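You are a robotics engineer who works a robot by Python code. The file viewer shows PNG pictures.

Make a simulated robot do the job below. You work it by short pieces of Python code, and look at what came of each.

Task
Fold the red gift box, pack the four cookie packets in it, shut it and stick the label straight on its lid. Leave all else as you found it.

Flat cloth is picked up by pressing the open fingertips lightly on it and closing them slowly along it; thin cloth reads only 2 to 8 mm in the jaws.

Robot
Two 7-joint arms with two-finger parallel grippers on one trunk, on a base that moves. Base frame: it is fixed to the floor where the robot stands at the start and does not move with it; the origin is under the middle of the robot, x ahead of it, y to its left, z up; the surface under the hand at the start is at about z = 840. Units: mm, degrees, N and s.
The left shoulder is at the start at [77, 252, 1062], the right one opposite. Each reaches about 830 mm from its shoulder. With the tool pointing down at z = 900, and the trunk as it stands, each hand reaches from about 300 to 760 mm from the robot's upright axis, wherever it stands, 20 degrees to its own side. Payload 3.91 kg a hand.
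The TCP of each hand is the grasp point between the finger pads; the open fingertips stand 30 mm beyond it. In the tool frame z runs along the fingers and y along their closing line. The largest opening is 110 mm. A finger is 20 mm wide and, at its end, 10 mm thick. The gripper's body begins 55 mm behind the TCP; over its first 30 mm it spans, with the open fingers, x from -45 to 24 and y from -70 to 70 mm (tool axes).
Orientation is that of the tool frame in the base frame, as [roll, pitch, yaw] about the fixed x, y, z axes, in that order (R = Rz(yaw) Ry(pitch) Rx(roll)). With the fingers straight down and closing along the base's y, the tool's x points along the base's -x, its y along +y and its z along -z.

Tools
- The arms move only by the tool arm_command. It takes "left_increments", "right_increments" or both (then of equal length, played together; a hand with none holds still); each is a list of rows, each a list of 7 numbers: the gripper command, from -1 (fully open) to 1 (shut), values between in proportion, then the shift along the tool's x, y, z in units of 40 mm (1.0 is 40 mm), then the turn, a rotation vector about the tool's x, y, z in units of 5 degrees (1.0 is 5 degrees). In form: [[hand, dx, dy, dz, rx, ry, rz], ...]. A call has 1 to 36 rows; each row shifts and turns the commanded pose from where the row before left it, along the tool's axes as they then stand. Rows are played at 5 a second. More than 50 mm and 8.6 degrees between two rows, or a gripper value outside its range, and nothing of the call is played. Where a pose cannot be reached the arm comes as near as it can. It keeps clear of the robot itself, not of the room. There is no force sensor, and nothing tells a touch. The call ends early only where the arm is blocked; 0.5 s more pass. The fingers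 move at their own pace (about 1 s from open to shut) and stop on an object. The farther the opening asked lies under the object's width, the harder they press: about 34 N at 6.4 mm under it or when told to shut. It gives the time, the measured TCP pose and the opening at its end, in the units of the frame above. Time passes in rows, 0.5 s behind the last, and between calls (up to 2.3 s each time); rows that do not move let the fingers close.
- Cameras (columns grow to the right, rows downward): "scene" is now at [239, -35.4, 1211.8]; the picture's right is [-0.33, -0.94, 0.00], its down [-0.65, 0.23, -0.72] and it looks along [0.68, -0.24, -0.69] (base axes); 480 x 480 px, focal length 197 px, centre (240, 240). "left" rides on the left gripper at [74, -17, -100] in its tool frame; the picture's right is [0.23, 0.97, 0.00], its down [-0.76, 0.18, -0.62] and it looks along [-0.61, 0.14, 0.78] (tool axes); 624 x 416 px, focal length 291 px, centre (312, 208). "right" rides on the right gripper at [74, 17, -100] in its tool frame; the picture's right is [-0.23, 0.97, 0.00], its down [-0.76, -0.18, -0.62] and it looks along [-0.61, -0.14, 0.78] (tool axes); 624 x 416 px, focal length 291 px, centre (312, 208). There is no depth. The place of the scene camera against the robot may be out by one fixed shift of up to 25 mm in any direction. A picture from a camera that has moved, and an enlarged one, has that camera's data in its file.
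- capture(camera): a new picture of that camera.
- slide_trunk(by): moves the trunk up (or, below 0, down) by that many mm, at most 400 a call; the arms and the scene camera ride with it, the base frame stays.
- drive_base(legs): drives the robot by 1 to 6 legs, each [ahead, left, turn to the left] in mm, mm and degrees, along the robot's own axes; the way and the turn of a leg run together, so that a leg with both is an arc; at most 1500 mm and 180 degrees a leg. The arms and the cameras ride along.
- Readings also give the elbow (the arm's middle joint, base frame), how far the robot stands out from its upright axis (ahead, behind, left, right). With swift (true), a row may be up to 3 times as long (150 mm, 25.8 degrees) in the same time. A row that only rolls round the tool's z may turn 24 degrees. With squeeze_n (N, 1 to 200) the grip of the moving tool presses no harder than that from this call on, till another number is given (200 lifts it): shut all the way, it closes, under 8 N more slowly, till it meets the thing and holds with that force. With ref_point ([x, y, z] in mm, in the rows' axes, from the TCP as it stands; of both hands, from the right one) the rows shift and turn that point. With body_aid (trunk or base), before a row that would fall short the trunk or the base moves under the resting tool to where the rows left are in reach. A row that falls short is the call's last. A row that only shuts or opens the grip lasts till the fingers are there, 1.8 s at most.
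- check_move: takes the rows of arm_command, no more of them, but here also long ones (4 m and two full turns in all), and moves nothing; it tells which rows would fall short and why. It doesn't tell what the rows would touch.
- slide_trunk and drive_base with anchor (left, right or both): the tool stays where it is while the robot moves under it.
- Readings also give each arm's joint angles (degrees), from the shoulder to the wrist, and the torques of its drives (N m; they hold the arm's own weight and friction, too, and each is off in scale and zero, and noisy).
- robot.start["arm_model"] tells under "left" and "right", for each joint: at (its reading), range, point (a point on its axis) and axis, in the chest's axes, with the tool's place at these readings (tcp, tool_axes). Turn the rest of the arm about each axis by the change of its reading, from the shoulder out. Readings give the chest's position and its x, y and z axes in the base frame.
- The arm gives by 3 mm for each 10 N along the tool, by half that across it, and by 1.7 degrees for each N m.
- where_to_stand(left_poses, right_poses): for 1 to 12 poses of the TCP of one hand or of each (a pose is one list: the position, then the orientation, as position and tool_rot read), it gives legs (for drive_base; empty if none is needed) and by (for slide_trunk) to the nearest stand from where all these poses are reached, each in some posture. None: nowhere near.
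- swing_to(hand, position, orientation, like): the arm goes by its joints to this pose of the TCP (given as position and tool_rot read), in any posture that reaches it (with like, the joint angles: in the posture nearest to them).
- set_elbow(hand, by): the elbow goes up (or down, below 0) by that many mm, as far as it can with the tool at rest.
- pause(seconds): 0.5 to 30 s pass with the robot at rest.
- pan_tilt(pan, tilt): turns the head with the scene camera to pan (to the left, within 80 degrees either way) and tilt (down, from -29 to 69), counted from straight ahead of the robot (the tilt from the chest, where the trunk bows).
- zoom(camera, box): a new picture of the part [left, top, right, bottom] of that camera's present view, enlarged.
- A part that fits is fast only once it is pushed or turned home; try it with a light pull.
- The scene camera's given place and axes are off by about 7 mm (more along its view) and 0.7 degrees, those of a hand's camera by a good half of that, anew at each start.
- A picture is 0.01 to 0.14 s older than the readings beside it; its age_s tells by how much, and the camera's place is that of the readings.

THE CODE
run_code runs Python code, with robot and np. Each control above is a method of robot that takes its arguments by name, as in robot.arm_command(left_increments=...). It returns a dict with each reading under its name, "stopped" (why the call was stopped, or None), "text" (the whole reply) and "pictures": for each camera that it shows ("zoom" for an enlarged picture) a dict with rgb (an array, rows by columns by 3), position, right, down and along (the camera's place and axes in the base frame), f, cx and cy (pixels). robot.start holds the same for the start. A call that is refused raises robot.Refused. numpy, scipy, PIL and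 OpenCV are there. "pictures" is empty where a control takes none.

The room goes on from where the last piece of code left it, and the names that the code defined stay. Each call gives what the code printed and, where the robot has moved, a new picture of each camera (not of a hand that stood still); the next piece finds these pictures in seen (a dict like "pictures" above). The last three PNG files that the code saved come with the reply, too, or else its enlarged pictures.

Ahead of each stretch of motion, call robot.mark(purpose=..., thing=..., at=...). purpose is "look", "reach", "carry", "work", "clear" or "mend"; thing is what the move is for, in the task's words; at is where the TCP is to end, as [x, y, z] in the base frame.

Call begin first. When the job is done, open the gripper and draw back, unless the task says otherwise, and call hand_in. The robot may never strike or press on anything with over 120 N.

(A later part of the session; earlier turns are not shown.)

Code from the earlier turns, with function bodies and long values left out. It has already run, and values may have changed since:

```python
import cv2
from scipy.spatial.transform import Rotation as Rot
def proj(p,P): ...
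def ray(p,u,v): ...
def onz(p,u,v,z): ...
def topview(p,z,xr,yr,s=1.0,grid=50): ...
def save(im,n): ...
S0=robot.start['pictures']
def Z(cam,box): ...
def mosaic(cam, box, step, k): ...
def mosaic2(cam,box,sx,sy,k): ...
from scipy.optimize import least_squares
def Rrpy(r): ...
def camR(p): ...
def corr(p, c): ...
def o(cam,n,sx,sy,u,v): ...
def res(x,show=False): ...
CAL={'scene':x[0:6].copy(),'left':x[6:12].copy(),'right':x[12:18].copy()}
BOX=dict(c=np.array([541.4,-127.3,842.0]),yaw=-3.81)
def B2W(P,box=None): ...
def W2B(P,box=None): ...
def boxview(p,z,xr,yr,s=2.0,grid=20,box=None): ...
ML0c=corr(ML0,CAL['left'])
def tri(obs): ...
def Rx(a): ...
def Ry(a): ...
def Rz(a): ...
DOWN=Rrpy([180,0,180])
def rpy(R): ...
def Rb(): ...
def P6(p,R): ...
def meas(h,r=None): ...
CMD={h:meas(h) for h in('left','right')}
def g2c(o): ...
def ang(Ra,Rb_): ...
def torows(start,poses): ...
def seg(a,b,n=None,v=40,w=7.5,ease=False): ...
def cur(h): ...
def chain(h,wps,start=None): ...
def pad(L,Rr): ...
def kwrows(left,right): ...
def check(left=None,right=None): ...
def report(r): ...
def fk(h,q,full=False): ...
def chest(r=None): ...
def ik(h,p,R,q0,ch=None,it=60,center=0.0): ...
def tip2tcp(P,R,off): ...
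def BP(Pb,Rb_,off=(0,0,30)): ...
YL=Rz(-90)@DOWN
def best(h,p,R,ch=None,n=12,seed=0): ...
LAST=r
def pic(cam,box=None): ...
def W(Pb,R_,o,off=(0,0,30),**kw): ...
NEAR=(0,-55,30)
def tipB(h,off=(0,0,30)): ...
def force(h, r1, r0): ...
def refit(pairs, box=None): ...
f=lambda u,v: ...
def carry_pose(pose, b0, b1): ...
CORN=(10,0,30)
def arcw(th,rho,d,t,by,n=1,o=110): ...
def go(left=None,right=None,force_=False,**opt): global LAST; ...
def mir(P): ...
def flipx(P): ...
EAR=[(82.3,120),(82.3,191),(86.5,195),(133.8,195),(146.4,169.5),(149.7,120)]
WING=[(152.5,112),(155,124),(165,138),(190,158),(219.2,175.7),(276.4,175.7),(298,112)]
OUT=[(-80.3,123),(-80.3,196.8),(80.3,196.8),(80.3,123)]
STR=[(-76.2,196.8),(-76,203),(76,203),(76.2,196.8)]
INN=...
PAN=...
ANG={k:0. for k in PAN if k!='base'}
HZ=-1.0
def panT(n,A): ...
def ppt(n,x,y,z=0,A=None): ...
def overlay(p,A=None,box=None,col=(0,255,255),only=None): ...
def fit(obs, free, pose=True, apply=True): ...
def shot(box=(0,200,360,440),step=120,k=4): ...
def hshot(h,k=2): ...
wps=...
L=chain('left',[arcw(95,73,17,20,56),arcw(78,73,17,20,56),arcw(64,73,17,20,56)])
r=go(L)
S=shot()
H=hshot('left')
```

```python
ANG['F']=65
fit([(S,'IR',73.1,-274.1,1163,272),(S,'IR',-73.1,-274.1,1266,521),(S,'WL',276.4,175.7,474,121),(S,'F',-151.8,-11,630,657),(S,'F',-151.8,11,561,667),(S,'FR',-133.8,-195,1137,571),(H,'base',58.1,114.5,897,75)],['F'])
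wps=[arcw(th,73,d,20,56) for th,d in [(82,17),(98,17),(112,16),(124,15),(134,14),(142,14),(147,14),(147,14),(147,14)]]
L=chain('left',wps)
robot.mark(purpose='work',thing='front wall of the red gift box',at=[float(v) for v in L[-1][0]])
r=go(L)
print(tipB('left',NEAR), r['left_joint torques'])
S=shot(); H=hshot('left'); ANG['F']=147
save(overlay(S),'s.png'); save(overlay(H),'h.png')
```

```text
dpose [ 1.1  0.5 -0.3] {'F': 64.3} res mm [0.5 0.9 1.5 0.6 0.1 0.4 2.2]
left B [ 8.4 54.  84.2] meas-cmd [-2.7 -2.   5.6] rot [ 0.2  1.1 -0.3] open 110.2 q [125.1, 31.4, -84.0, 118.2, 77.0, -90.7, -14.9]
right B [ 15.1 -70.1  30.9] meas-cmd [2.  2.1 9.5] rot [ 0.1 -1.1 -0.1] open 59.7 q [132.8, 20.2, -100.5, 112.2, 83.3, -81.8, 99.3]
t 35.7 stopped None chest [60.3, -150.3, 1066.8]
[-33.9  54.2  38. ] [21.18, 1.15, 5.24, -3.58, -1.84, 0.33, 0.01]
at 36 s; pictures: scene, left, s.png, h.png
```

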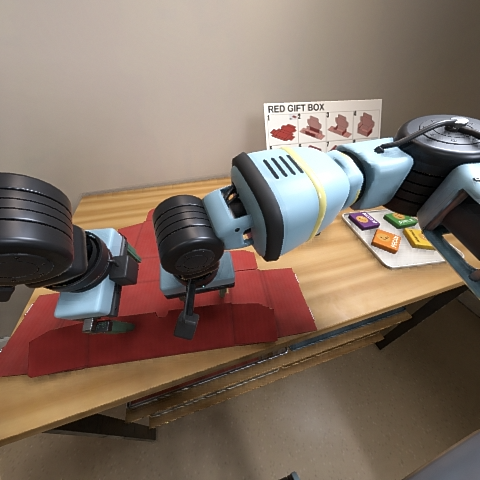

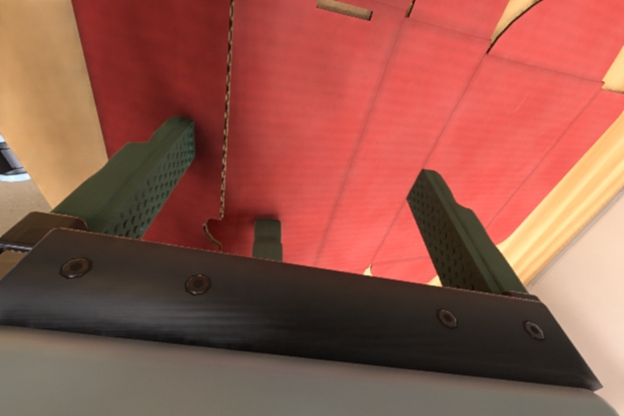

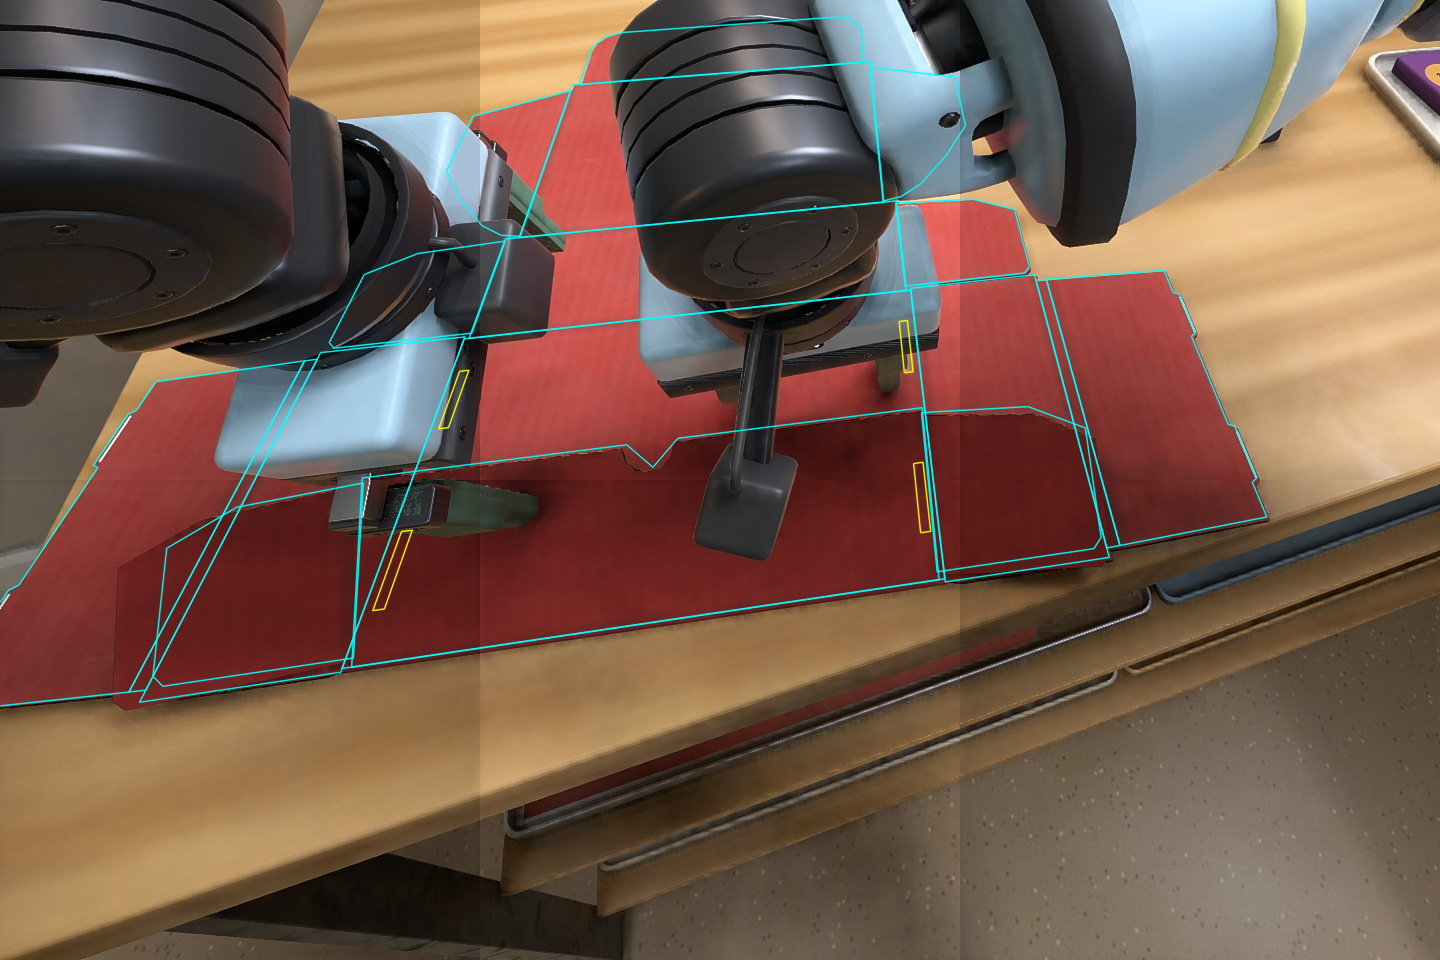

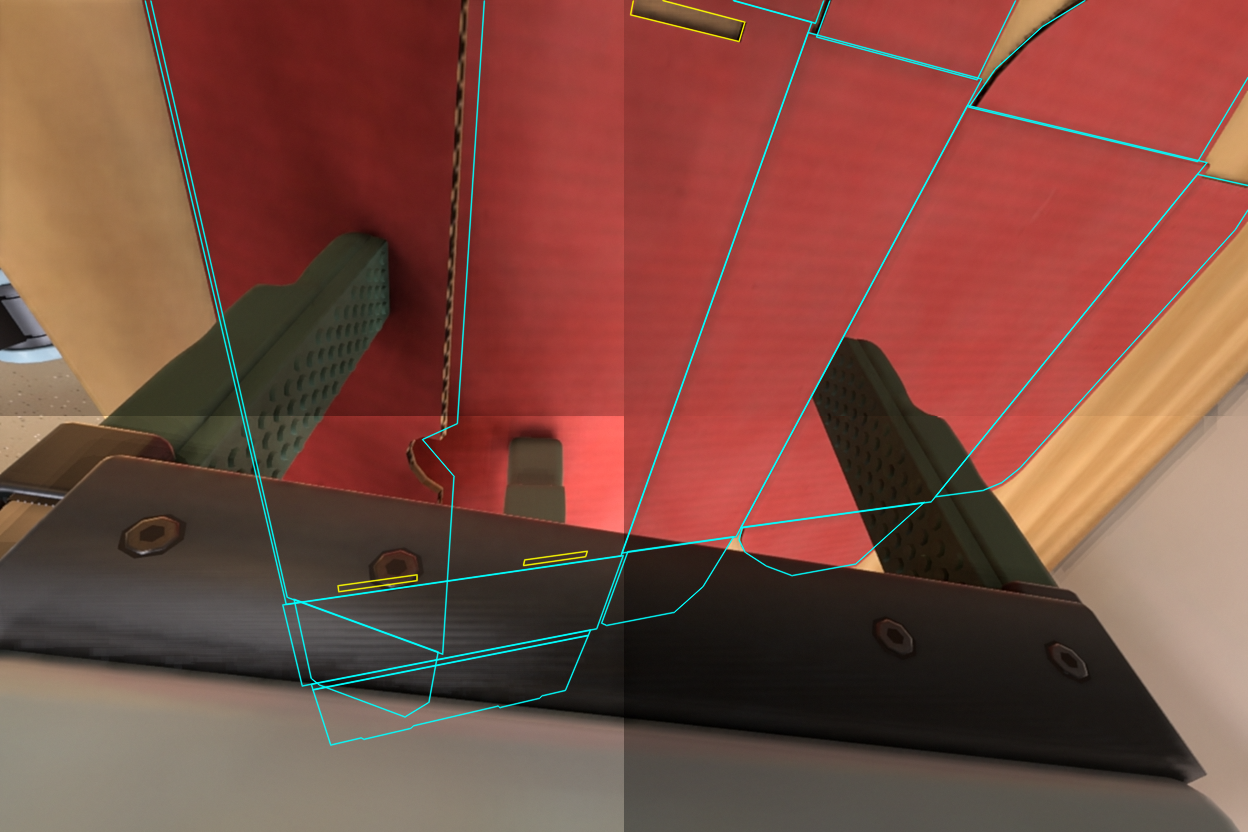

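```python
ANG['F']=138; ANG['FL']=-12; ANG['FR']=-8
fit([(S,'F',-151.8,-11,675,441),(S,'F',-151.8,11,622,448),(H,'F',-151.8,11,445,437),(S,'FL',-133.8,195,118,568),(S,'FR',-133.8,-195,1094,436)],['F','FL','FR'],pose=False)
L=chain('left',[arcw(125,73,15,20,56),arcw(104,73,17,20,56),arcw(84,73,17,20,56),arcw(68,73,17,20,56)])
robot.mark(purpose='clear',thing='front wall of the red gift box',at=[float(v) for v in L[-1][0]])
r=go(L)
print(tipB('left',NEAR), r['left_joint torques'])
S=shot(); H=hshot('left'); ANG.update(F=85,FL=0,FR=0)
save(overlay(S),'s.png'); save(overlay(H),'h.png')
```

```text
dpose [-0. -0.  0.] {'F': 141.6, 'FL': -14.0, 'FR': -11.4} res mm [0.6 0.4 0.2 0.3 0.1]
left B [-60.5  55.8  99.1] meas-cmd [-1.4 -0.2  1.9] rot [-0.1 -0.3 -0.1] open 110.2 q [127.6, 34.7, -82.0, 132.5, 80.2, -94.0, -4.0]
right B [ 15.2 -70.1  30.9] meas-cmd [2.1 2.1 9.5] rot [ 0.1 -1.  -0.1] open 59.7 q [132.8, 20.2, -100.4, 112.2, 83.4, -81.8, 99.3]
t 37.3 stopped None chest [59.5, -151.5, 1068.0]
[-101.7   55.9   51.9] [22.41, 0.36, 5.34, -1.32, -0.22, -0.24, -0.03]
at 37 s; pictures: scene, left, s.png, h.png
```

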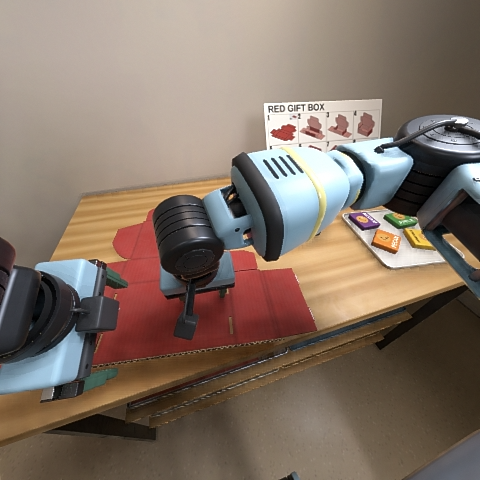

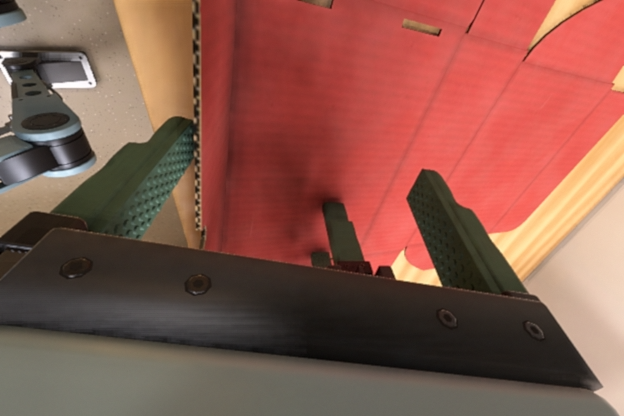

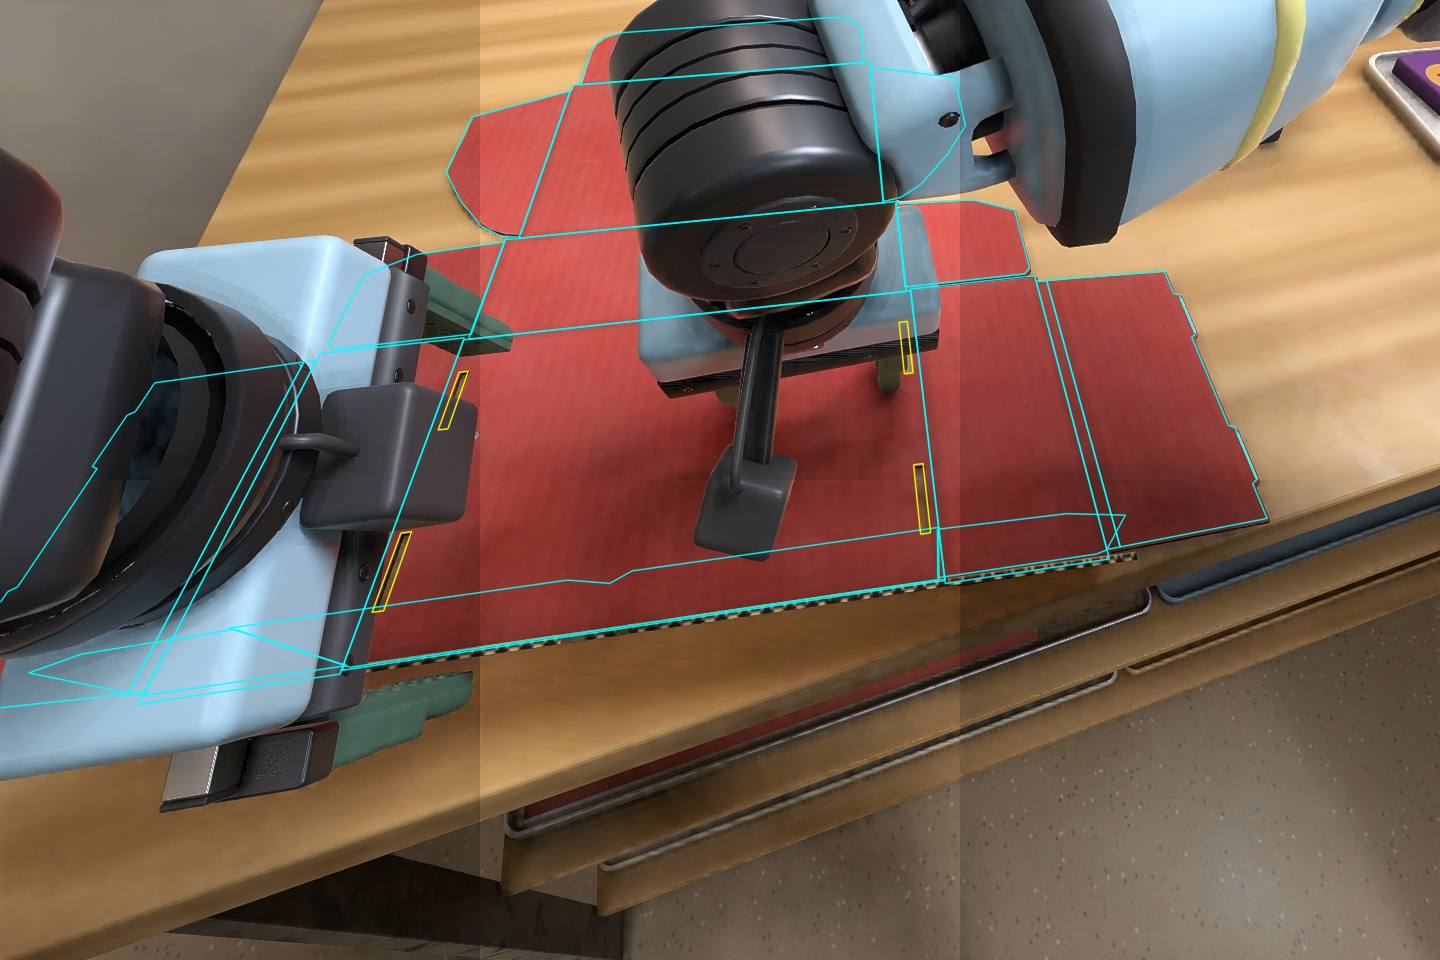

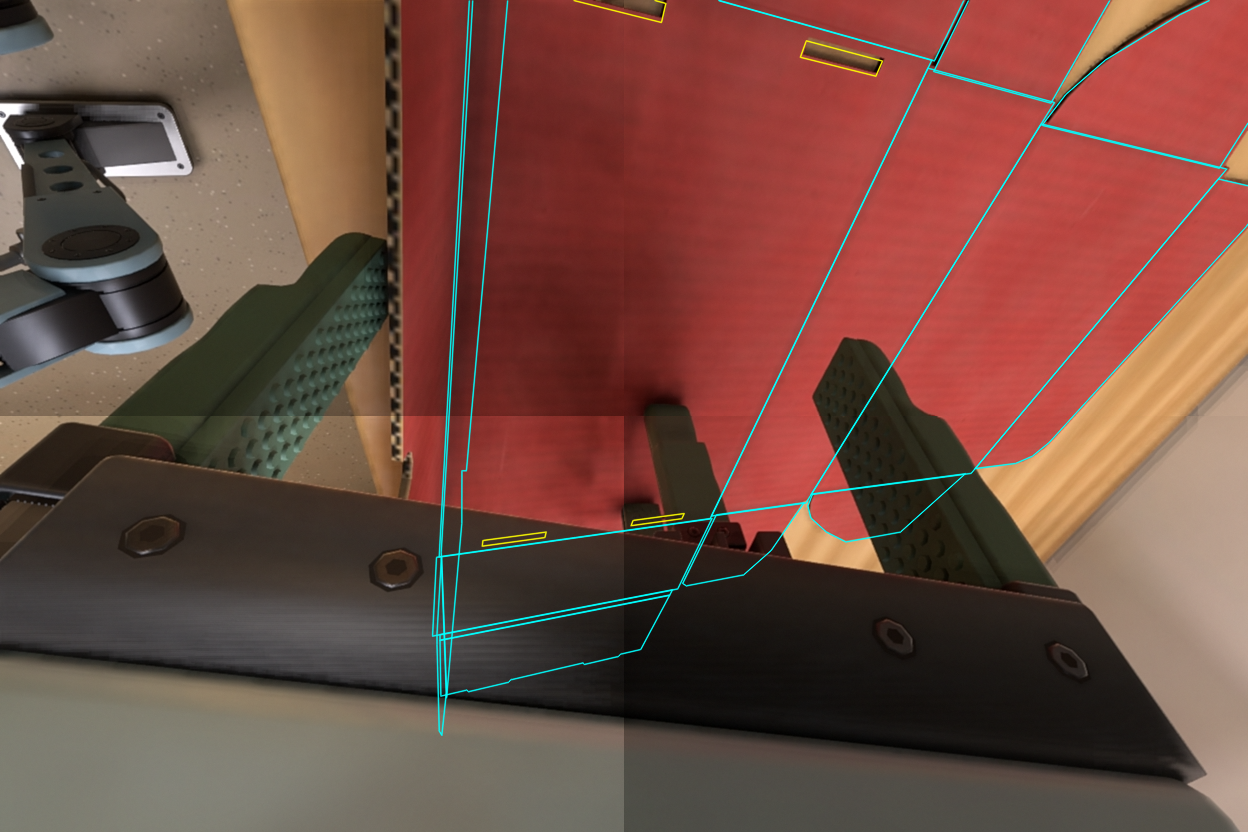

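```python
ANG['F']=71
fit([(S,'FR',-133.8,-195,1137,552),(H,'F',-151.8,11,401,459)],['F'],pose=False)
th=77; a=np.radians(th); Rg=Ry(-(90-th))@YL
tip=np.array([-79-40*np.cos(a),56,-1+40*np.sin(a)])
L=chain('left',[W(tip+[8,0,14],Rg,60,n=2),W(tip,Rg,16,n=3),W(tip,Rg,0,n=2)])
robot.mark(purpose='reach',thing='front wall of the red gift box',at=[float(v) for v in L[-1][0]])
r=go(L)
```

```text
dpose [ 0.  0. -0.] {'F': 71.3} res mm [1.2 2.2]
left B [-95.7  54.8  68.4] meas-cmd [-0.9 -1.2  1.2] rot [-0.  -0.2 -0.2] open 2.7 q [124.1, 35.1, -83.2, 135.7, 83.2, -94.3, -1.2]
right B [ 15.1 -70.1  30.9] meas-cmd [2.  2.1 9.5] rot [ 0.1 -1.  -0.1] open 59.7 q [132.8, 20.2, -100.4, 112.2, 83.4, -81.8, 99.3]
t 39.6 stopped None chest [59.4, -151.5, 1068.0]
at 40 s; pictures: scene, left
```

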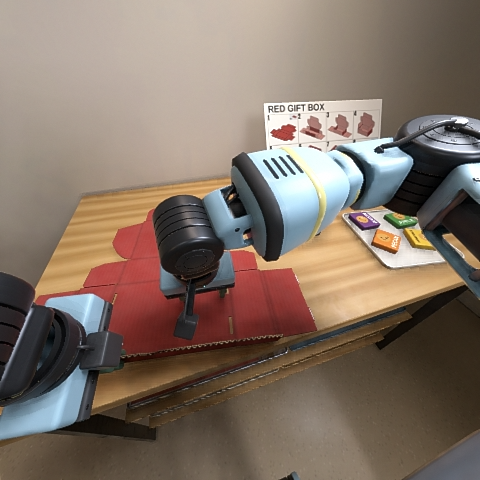

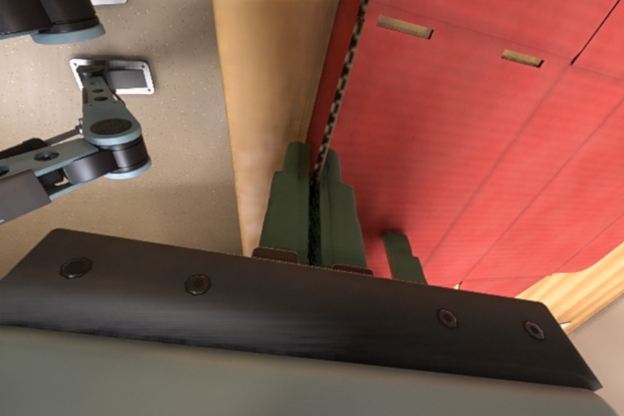

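```python
b0=dict(c=BOX['c'].copy(),yaw=BOX['yaw']); b1=dict(c=np.array([492.,-62.,842.3]),yaw=20.)
pl0,Rl0=CMD['left']; pl1,Rl1=carry_pose(CMD['left'],b0,b1)
pinB=BP([-8,-70,10],Ry(-12)@DOWN,CORN)
n=8
Lm=seg((pl0,Rl0,0),(pl1,Rl1,0),n=n)
p0,R0=CMD['right']
Rr=[(p0+[0,0,12],R0,60),(p0+[0,0,21],R0,60)]; L=[(pl0,Rl0,0)]*2
for i,(p,R,o) in enumerate(Lm):
    s=(i+1)/n; yaw=b0['yaw']+(b1['yaw']-b0['yaw'])*s
    bb=dict(yaw=yaw,c=p-Rz(yaw-b0['yaw'])@(pl0-b0['c']))
    q=carry_pose((p0+[0,0,21],R0),b0,bb); q2=carry_pose(pinB,b0,bb)
    Rr.append(seg((q[0],q[1],60),(q2[0],q2[1],60),n=n)[i]); L.append((p,R,o))
BOX.update(b1)
Rr+=chain('right',[W([-8,-70,-10],Ry(-12)@DOWN,60,CORN,n=3)],start=Rr[-1])
robot.mark(purpose='carry',thing='red gift box',at=[float(v) for v in pl1])
r=go(L,Rr)
if r is None: BOX.update(b0)
else:
    ANG['F']=77; S=shot((0,160,360,400)); save(overlay(S),'s.png')
```

```text
left B [-94.9  55.2  68.4] meas-cmd [-0.2 -0.8  1.2] rot [ 0.1 -0.4 -0. ] open 2.4 q [125.5, 31.2, -85.1, 132.7, 84.8, -100.0, 30.5]
right B [ -4.3 -69.5  32.1] meas-cmd [ 0.1  0.5 10.7] rot [ 0.1  0.  -0.1] open 59.7 q [129.8, 11.8, -98.1, 95.4, 85.6, -77.3, 64.7]
t 42.4 stopped None chest [59.7, -150.9, 1068.5]
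at 42 s; pictures: scene, right, left, s.png
```

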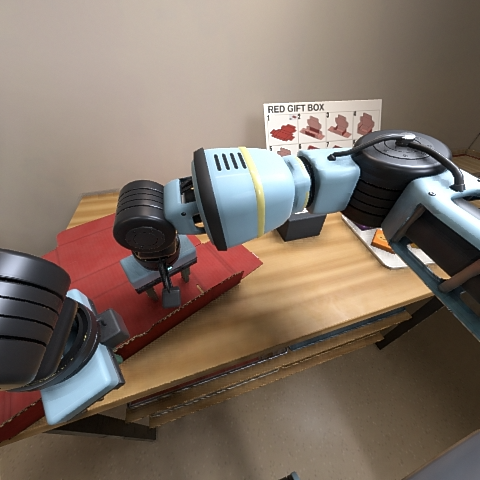

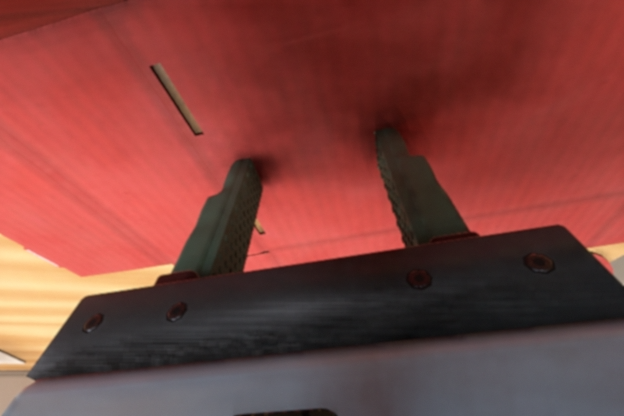

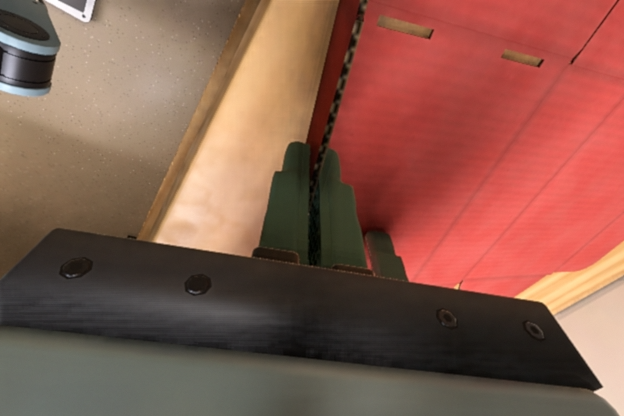

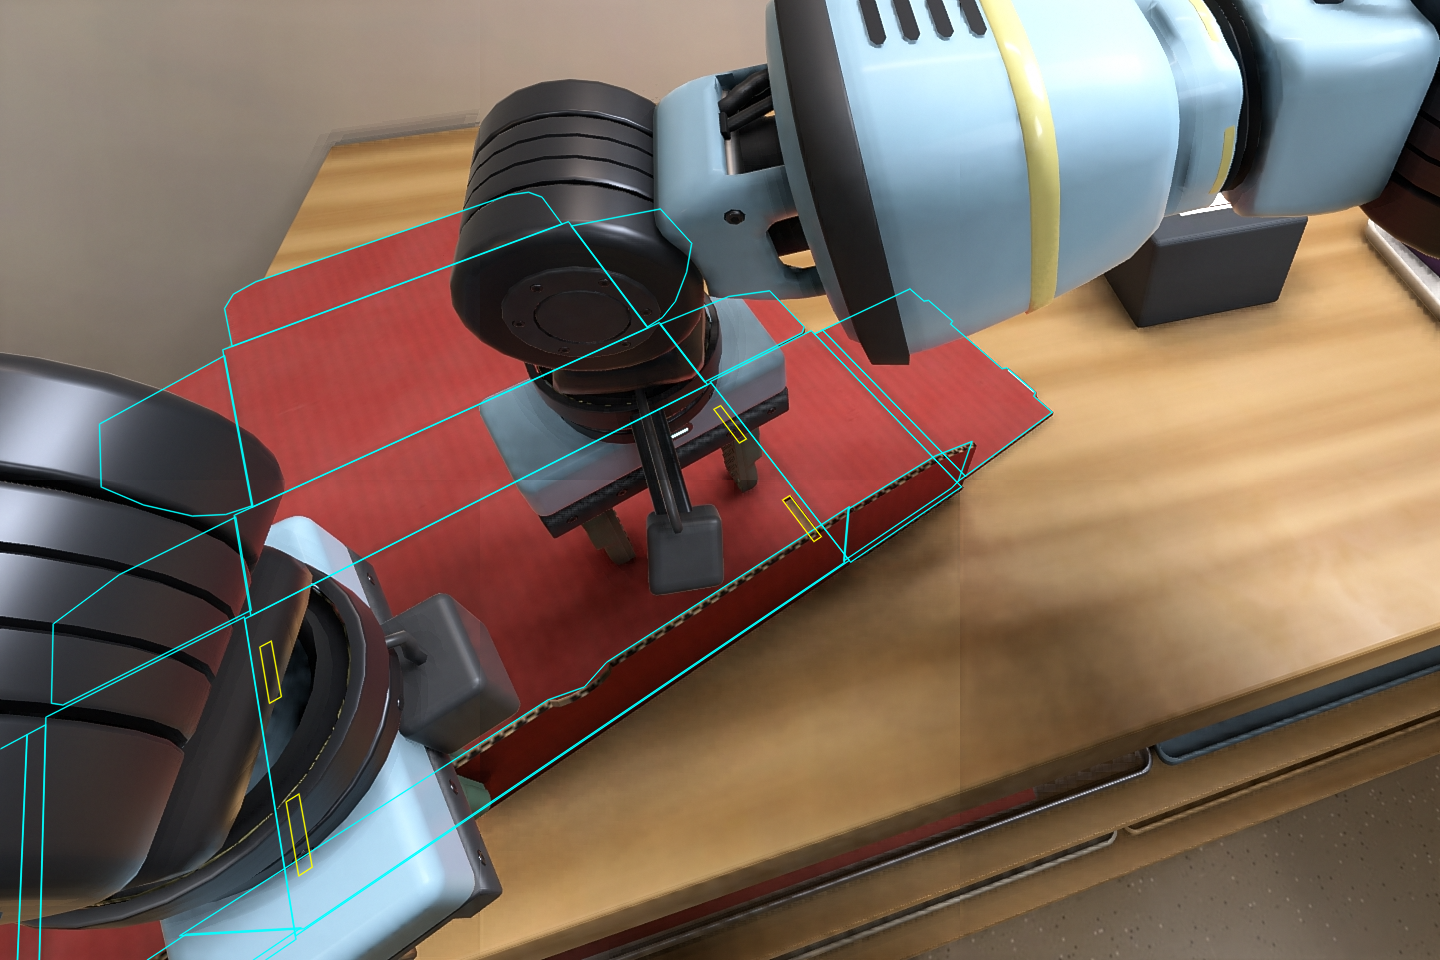

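```python
def hand_boxes(h,o):
    s=1 if h=='right' else -1
    Bx=[]
    for sg in(-1,1):
        Bx.append(('tip',(-10,10),tuple(sorted((sg*o/2,sg*(o/2+10)))),(5,30)))
        Bx.append(('fing',(-10,10),tuple(sorted((sg*o/2,sg*(o/2+15)))),(-68,5)))
    Bx+=[('rail',(-21,21),(-57,57),(-75,-55)),('house',(-25,25),(-58,58),(-112,-75)),('xbox',(-45,-24),(-18,18),(-105,-62)),
         ('cam',(62,100),(s*17-16,s*17+18) if s>0 else (-35,-1),(-128,-90)),('strut',(35,75),(-12,12),(-150,-115))]
    return Bx
def boxpts(bx,d=6):
    _,X,Y,Z_=bx; g=[np.linspace(a,b,max(2,int(np.ceil((b-a)/d))+1)) for a,b in(X,Y,Z_)]
    P=np.stack(np.meshgrid(*g,indexing='ij'),-1).reshape(-1,3)
    m=np.zeros(len(P),bool)
    for i,(a,b) in enumerate((X,Y,Z_)): m|=(P[:,i]==a)|(P[:,i]==b)
    return P[m]
_rs=np.random.RandomState(0); _sp=_rs.randn(500,3); _sp/=np.linalg.norm(_sp,axis=1)[:,None]
_cy=np.array([(42*np.cos(a),42*np.sin(a),z) for a in np.linspace(0,6.28,30) for z in(-112,-125,-138,-150)])
def handpts(h,o):
    D={}
    for b in hand_boxes(h,o): D.setdefault(b[0],[]).append(boxpts(b,4 if b[0] in('tip','fing') else 7))
    D={k:np.vstack(v) for k,v in D.items()}; D['flange']=_cy; D['wrist']=_sp*55+[0,0,-190]
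    return D
def drawhand(im,p,h,pose=None,o=None):
    P0,R0=pose or meas(h); o=LAST[h+'_opening'] if o is None else o
    for b in hand_boxes(h,o):
        C=np.array([[x,y,z] for x in b[1] for y in b[2] for z in b[3]],float); uv=proj(p,P0+C@R0.T)
        for i in range(8):
            for j in range(i):
                if bin(i^j).count('1')==1: cv2.line(im,tuple(int(v) for v in uv[i]),tuple(int(v) for v in uv[j]),(0,255,0),1,cv2.LINE_AA)
    for u in proj(p,P0+np.vstack([_cy,_sp*55+[0,0,-190]])@R0.T): cv2.circle(im,tuple(int(v) for v in u),1,(0,255,0),-1)
    return im
from matplotlib.path import Path as MPath
```

```text
Traceback (most recent call last):
  File "code42", line 33, in <module>
    from matplotlib.path import Path as MPath
ModuleNotFoundError: No module named 'matplotlib'
at 42 s; pictures: none, as the robot has not moved
```

```python
def polydist(P2,poly):
    poly=np.array(poly,float); A=poly; Bq=np.roll(poly,-1,0); d=Bq-A
    t=np.clip(((P2[:,None]-A)*d).sum(-1)/(d*d).sum(-1),0,1)
    dist=np.linalg.norm(P2[:,None]-(A+t[...,None]*d),axis=-1).min(1)
    x,y=P2[:,0:1],P2[:,1:2]
    cr=((A[:,1]>y)!=(Bq[:,1]>y))&(x<A[:,0]+(y-A[:,1])*d[:,0]/np.where(d[:,1]==0,1e-9,d[:,1]))
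    return np.where(cr.sum(1)%2==1,0,dist)
def pandist(Pb,n,A):
    R,t=panT(n,A); Q=(Pb-t)@R
    return np.hypot(polydist(Q[:,:2],PAN[n][3]),np.maximum(np.abs(Q[:,2]+1.2)-1.5,0))
def tabledist(P):
    dx=np.maximum(352-(100-P[:,1])*0.019-P[:,0],0); dy=np.maximum(P[:,1]-(157-(P[:,0]-450)*0.025),0); dz=P[:,2]-839.8
    return np.where((dx==0)&(dy==0),dz,np.sqrt(dx**2+dy**2+np.maximum(dz,0)**2))
def aabb(P,lo,hi): return np.linalg.norm(np.maximum(np.maximum(np.array(lo)-P,P-np.array(hi)),0),axis=1)
from scipy.spatial import cKDTree
def clear(h,pose,A=None,box=None,other=None,lim=8,skip=()):
    A=A or ANG; p,R,o=pose[:3]; out={}
    if other is not None:
        oh='left' if h=='right' else 'right'
        T=cKDTree(other[0]+np.vstack(list(handpts(oh,other[2]).values()))@other[1].T)
    for k,Pt in handpts(h,o).items():
        Pw=p+Pt@R.T; Pb=W2B(Pw,box)
        for n in PAN:
            if (k,n) in skip: continue
            d=pandist(Pb,n,A).min()
            if d<lim: out[k+'-'+n]=round(float(d),1)
        d=tabledist(Pw).min()
        if d<lim: out[k+'-table']=round(float(d),1)
        d=aabb(Pw,(560,-570,830),(690,-428,917)).min()
        if d<lim+10: out[k+'-stand']=round(float(d),1)
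        if other is not None:
            d=T.query(Pw)[0].min()
            if d<lim+12: out[k+'-other']=round(float(d),1)
    return out
im=S['rgb'].copy(); drawhand(im,S,'right'); drawhand(im,S,'left'); save(im,'s.png')
```

```text
at 42 s; pictures: s.png
```

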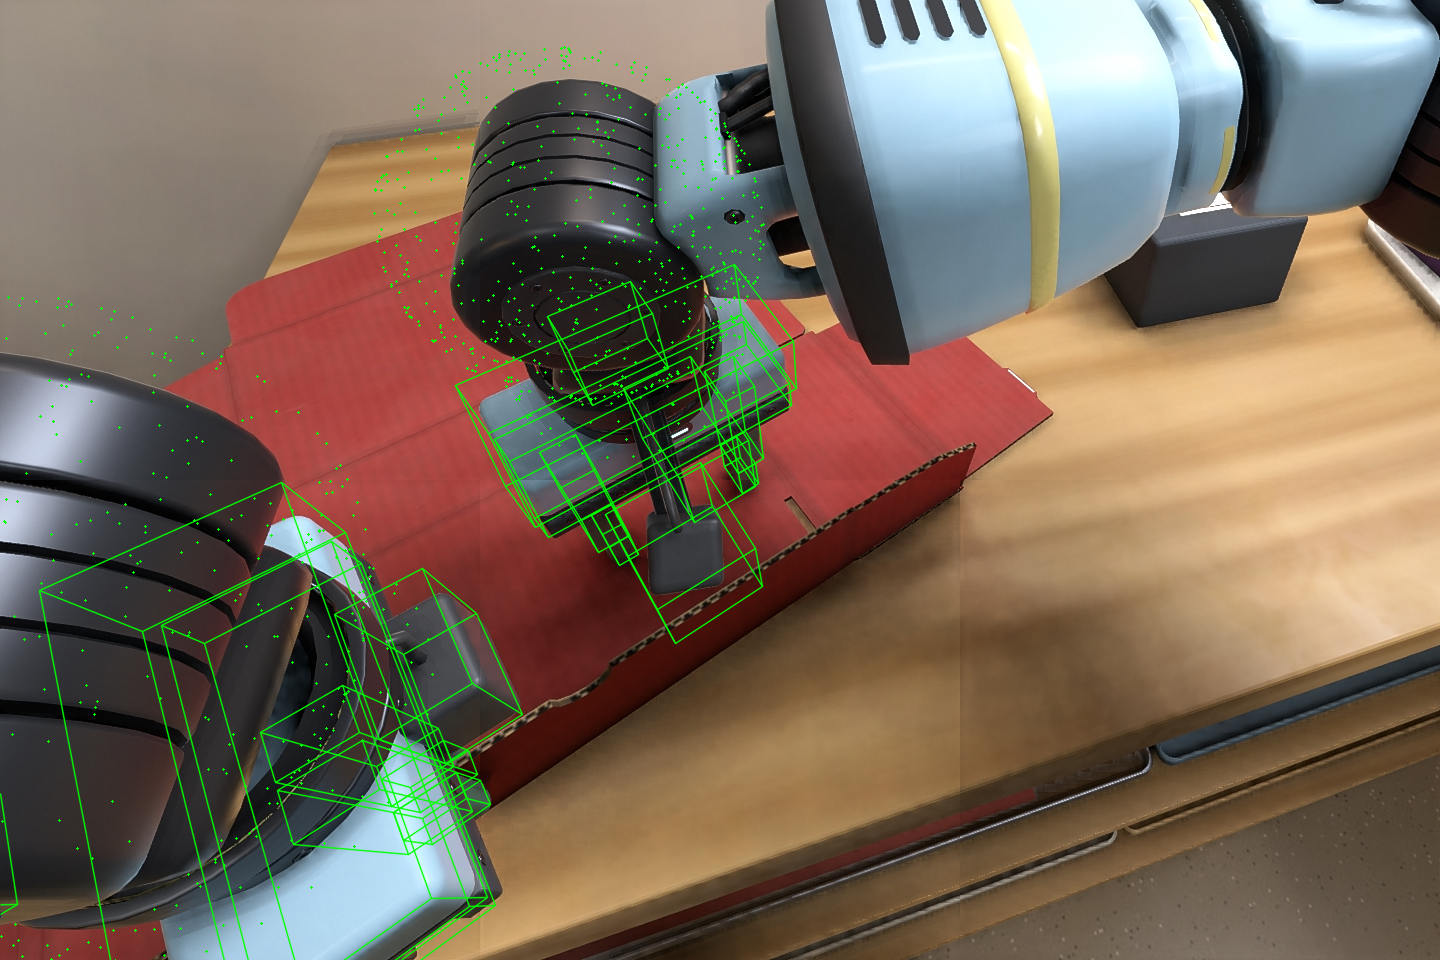

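```python
def hand_boxes(h,o):
    s=1 if h=='right' else -1
    Bx=[]
    for sg in(-1,1):
        Bx.append(('tip',(-10,10),tuple(sorted((sg*o/2,sg*(o/2+10)))),(5,30)))
        Bx.append(('fing',(-10,10),tuple(sorted((sg*o/2,sg*(o/2+15)))),(-68,5)))
    Bx+=[('rail',(-21,21),(-57,57),(-75,-55)),('house',(-24,24),(-56,56),(-108,-75)),('xbox',(-45,-24),(-17,17),(-102,-62)),
         ('cam',(64,94),(s*17-15,s*17+15),(-122,-92)),('strut',(35,75),(-12,12),(-145,-112))]
    return Bx
def handpts(h,o):
    D={}
    for b in hand_boxes(h,o): D.setdefault(b[0],[]).append(boxpts(b,4 if b[0] in('tip','fing') else 7))
    D={k:np.vstack(v) for k,v in D.items()}; D['flange']=_cy; D['wrist']=_sp*47+[0,0,-190]
    return D
def frame(z,x):
    z=np.array(z,float); z/=np.linalg.norm(z); x=np.array(x,float); x=x-z*(x@z); x/=np.linalg.norm(x)
    return np.stack([x,np.cross(z,x),z],1)
def lidpose(th,r_,by,beta,inc,o,nn=0,cam=-1,side=1,**kw):
    # fingertip centre at radius r_ from the back crease, on the board's mid plane + nn
    Rt=Ry(-th); P=np.array([79,0,HZ])+Rt@np.array([r_,side*by,nn])
    b,i=np.radians(beta),np.radians(inc)
    z=np.array([-np.sin(b)*np.cos(i),-side*np.cos(b)*np.cos(i),-np.sin(i)])
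    x=cam*np.array([np.cos(b),-side*np.sin(b),0])
    return W(P,Rt@frame(z,x),o,**kw)
def qpath(h,path,q=None):
    q=np.array(q if q is not None else LAST[h+'_joint angles']); out=[]
    for p,R,o in path:
        q,e,m=ik(h,p,R,q,it=16,center=5); out.append((int(e),int(m)))
    return q.round(),out
ANG['F']=71
for cam in(-1,1):
    wps=[W([-92,60,92],Ry(-13)@YL,40,n=3),lidpose(0,140,215,0,50,50,45,cam),lidpose(0,155,200,0,15,50,0,cam),lidpose(0,155,152,0,15,50,0,cam)]
    prm=[(6,155,152,0,15,30),(14,155,150,0,12,18),(24,155,140,0,8,16),(36,150,120,0,3,14),(48,140,106,2,0,14),(60,120,104,6,0,14),(70,100,104,9,0,14),(78,82,104,12,0,14),(84,72,104,12,0,14)]
    wps+=[lidpose(*a,0,cam) for a in prm]
    L=chain('left',wps); print('cam',cam,len(L)); check(L[:36]); print(qpath('left',L))
    for a,w in zip([(0,)]*4+prm,wps):
        A=dict(ANG,K=a[0]); print(a[0],clear('left',w,A,other=cur('right')))
print(clear('right',cur('right'),dict(ANG,K=100),lim=30))
```

```text
cam -1 40
every row is in reach
(array([ 52.,  39.,  -2., 105., 106., -71., -46.]), [(0, 11), (0, 11), (0, 12), (0, 13), (0, 16), (0, 18), (0, 21), (0, 25), (0, 29), (0, 33), (0, 35), (0, 36), (0, 37), (0, 38), (0, 39), (0, 40), (0, 40), (0, 39), (0, 34), (0, 29), (0, 26), (0, 25), (0, 29), (0, 33), (0, 35), (0, 37), (0, 38), (0, 39), (0, 40), (0, 41), (0, 42), (0, 44), (0, 43), (0, 42), (0, 42), (0, 42), (0, 42), (0, 42), (0, 42), (0, 39)])
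0 {}
0 {}
0 {}
0 {}
6 {'tip-WL': 7.3, 'fing-WL': 7.7}
14 {'tip-WL': 2.0, 'fing-WL': 2.0}
24 {'tip-WL': 2.7, 'fing-WL': 1.7}
36 {'tip-WL': 4.0, 'fing-WL': 2.4}
48 {'tip-lid': 5.3, 'tip-WL': 5.3, 'fing-WL': 5.3}
60 {'tip-lid': 5.3, 'tip-WL': 5.3, 'fing-WL': 5.3}
70 {'tip-lid': 5.3, 'tip-WL': 5.3, 'fing-WL': 5.3}
78 {'tip-K': 5.3, 'tip-lid': 5.3, 'tip-WL': 5.3, 'tip-KL': 6.9, 'fing-WL': 5.3}
84 {'tip-K': 5.3, 'tip-lid': 5.3, 'tip-WL': 5.3, 'tip-KL': 5.3, 'fing-WL': 5.3, 'fing-KL': 5.3, 'cam-IL': 4.9}
cam 1 39
left hand would fall short: row 26, 27, 28, 29, 30, 31, 32, 33, 34, 35, 36 (row 26: joint 7 at its end (1 is at the shoulder); short by 8.0 mm and 3.0 degrees; another posture of the arm reaches the last pose; with body_aid the robot looks for a place from which the rows are in reach)
(array([  55.,   18.,   15.,  105.,   90.,  -93., -172.]), [(0, 11), (0, 11), (0, 12), (0, 11), (0, 10), (0, 11), (0, 12), (0, 15), (0, 18), (0, 23), (0, 28), (0, 35), (0, 42), (0, 48), (0, 33), (0, 19), (0, 14), (0, 9), (0, 4), (0, 0), (9, 0), (0, 0), (0, 2), (0, 0), (4, 0), (11, 0), (21, 0), (32, 0), (46, 0), (60, 0), (74, 0), (87, 0), (99, 0), (110, 0), (122, 0), (134, 0), (145, 0), (156, 0), (176, 0)])
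0 {}
0 {}
0 {}
0 {}
6 {'tip-WL': 7.3, 'fing-WL': 7.7}
14 {'tip-WL': 2.0, 'fing-WL': 2.0}
24 {'tip-WL': 2.7, 'fing-WL': 1.7}
36 {'tip-WL': 4.0, 'fing-WL': 2.4}
48 {'tip-lid': 5.3, 'tip-WL': 5.3, 'fing-WL': 5.3}
60 {'tip-lid': 5.3, 'tip-WL': 5.3, 'fing-WL': 5.3}
70 {'tip-lid': 5.3, 'tip-WL': 5.3, 'fing-WL': 5.3}
78 {'tip-K': 5.3, 'tip-lid': 5.3, 'tip-WL': 5.3, 'tip-KL': 6.9, 'fing-WL': 5.3}
84 {'tip-K': 5.3, 'tip-lid': 5.3, 'tip-WL': 5.3, 'tip-KL': 5.3, 'fing-WL': 5.3, 'fing-KL': 5.3, 'xbox-KL': 7.1}
{'tip-base': 0.0, 'tip-OR': 13.0, 'tip-table': -7.5, 'fing-base': 14.2, 'fing-OR': 16.3, 'fing-table': 17.0, 'cam-F': 26.2}
at 42 s; pictures: scene
```

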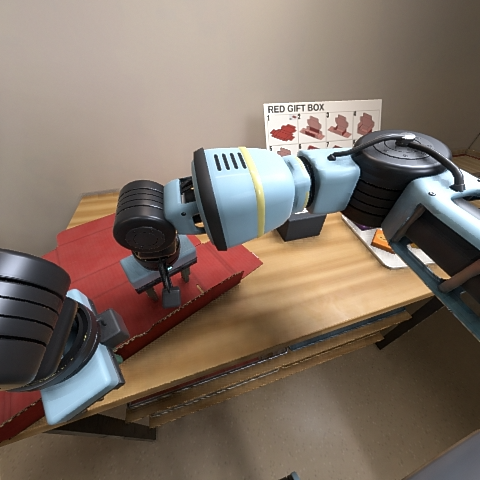

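```python
a=corr(S0['scene'],CAL['scene']); b=ML0c
A_=cv2.resize(a['rgb'][280:440,0:120],None,fx=6,fy=6,interpolation=cv2.INTER_CUBIC)
B_=b['rgb'][200:1160,1700:2496]
save(np.hstack([A_,B_]),'a.png')
```

```text
at 42 s; pictures: a.png
```

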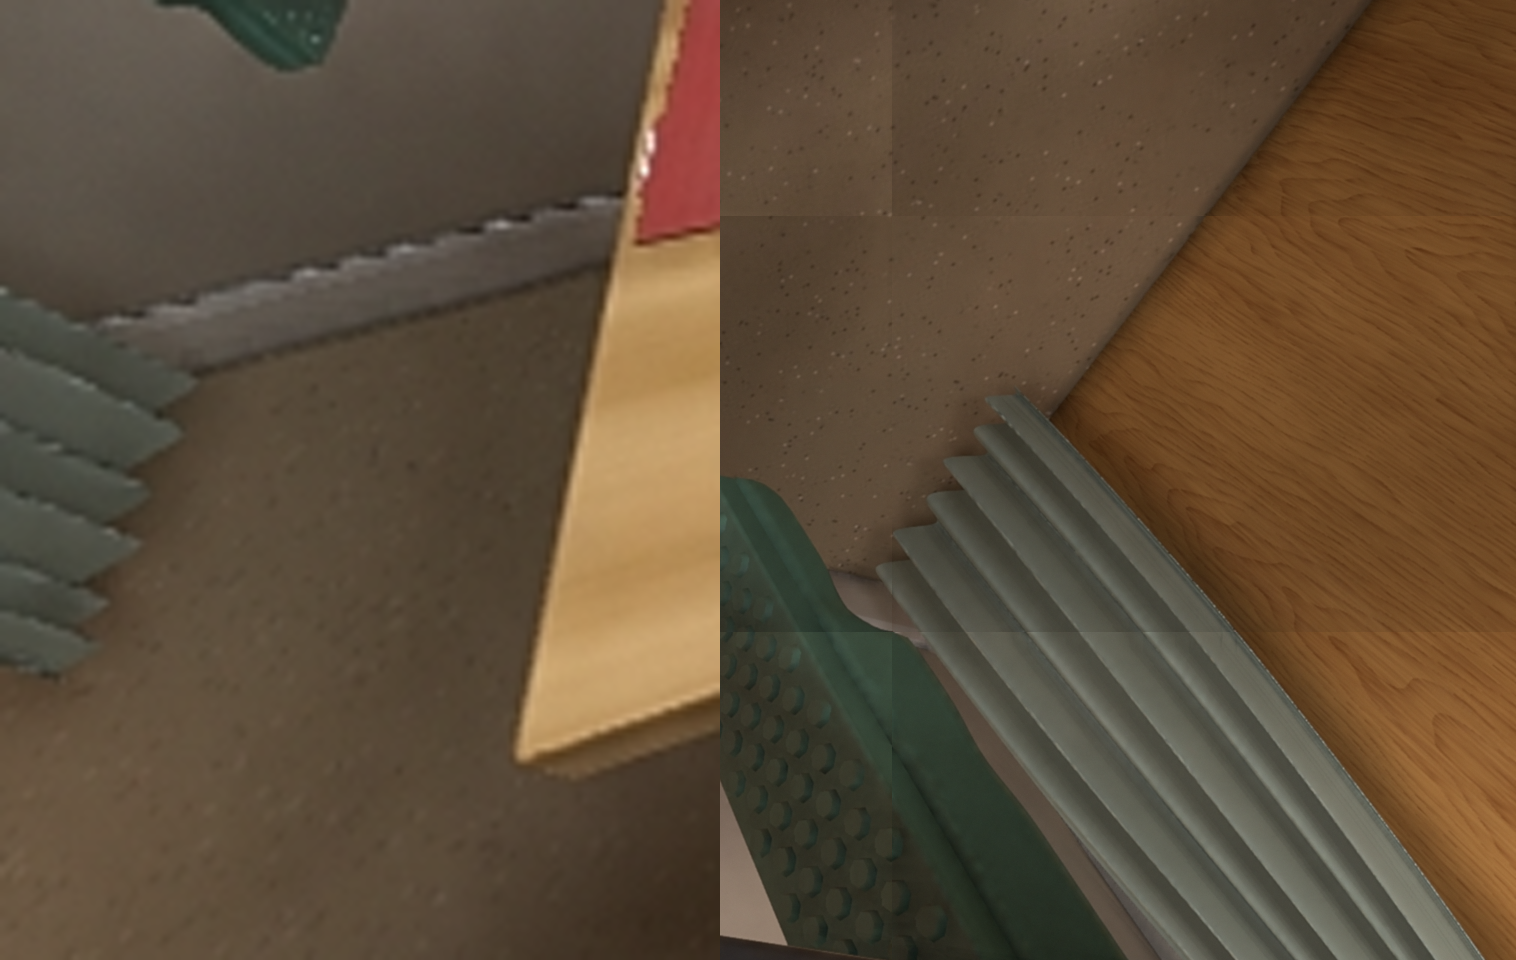

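```python
cam=-1
wps=[W([-91,57,50],Ry(-13)@YL,24,n=2),W([-92,66,95],Ry(-13)@Rz(10)@YL,40,n=2),lidpose(0,135,212,0,45,50,42,cam,w=8.3),lidpose(0,155,192,0,15,50,0,cam,w=8.3),lidpose(0,155,153,0,15,50,0,cam,n=2,ease=True)]
L=chain('left',wps); print(len(L))
for i,w in enumerate(L):
    c_=clear('left',w,other=cur('right'))
    if c_: print(i,c_)
```

```text
22
0 {'tip-F': 0.0, 'fing-F': 0.1}
1 {'tip-F': 3.1, 'fing-F': 5.9}
2 {'tip-F': 2.6}
at 42 s; pictures: none, as the robot has not moved
```

```python
robot.mark(purpose='reach',thing='lid wing of the red gift box',at=[float(v) for v in L[-1][0]])
r=go(L)
S=shot((0,160,360,400)); H=hshot('left'); save(overlay(S),'s.png'); save(overlay(H),'h.png')
```

```text
left B [233.7 180.    8. ] meas-cmd [-0.3 -1.9  1.2] rot [-0.1  0.1 -0.2] open 49.4 q [87.7, 48.9, -52.5, 55.9, 142.1, -69.2, 0.9]
right B [ -4.3 -69.5  32. ] meas-cmd [ 0.1  0.5 10.6] rot [-0.  -0.  -0.1] open 59.7 q [130.3, 11.7, -98.5, 95.4, 86.0, -77.0, 64.8]
t 47.7 stopped None chest [59.6, -151.0, 1066.6]
at 48 s; pictures: scene, left, s.png, h.png
```

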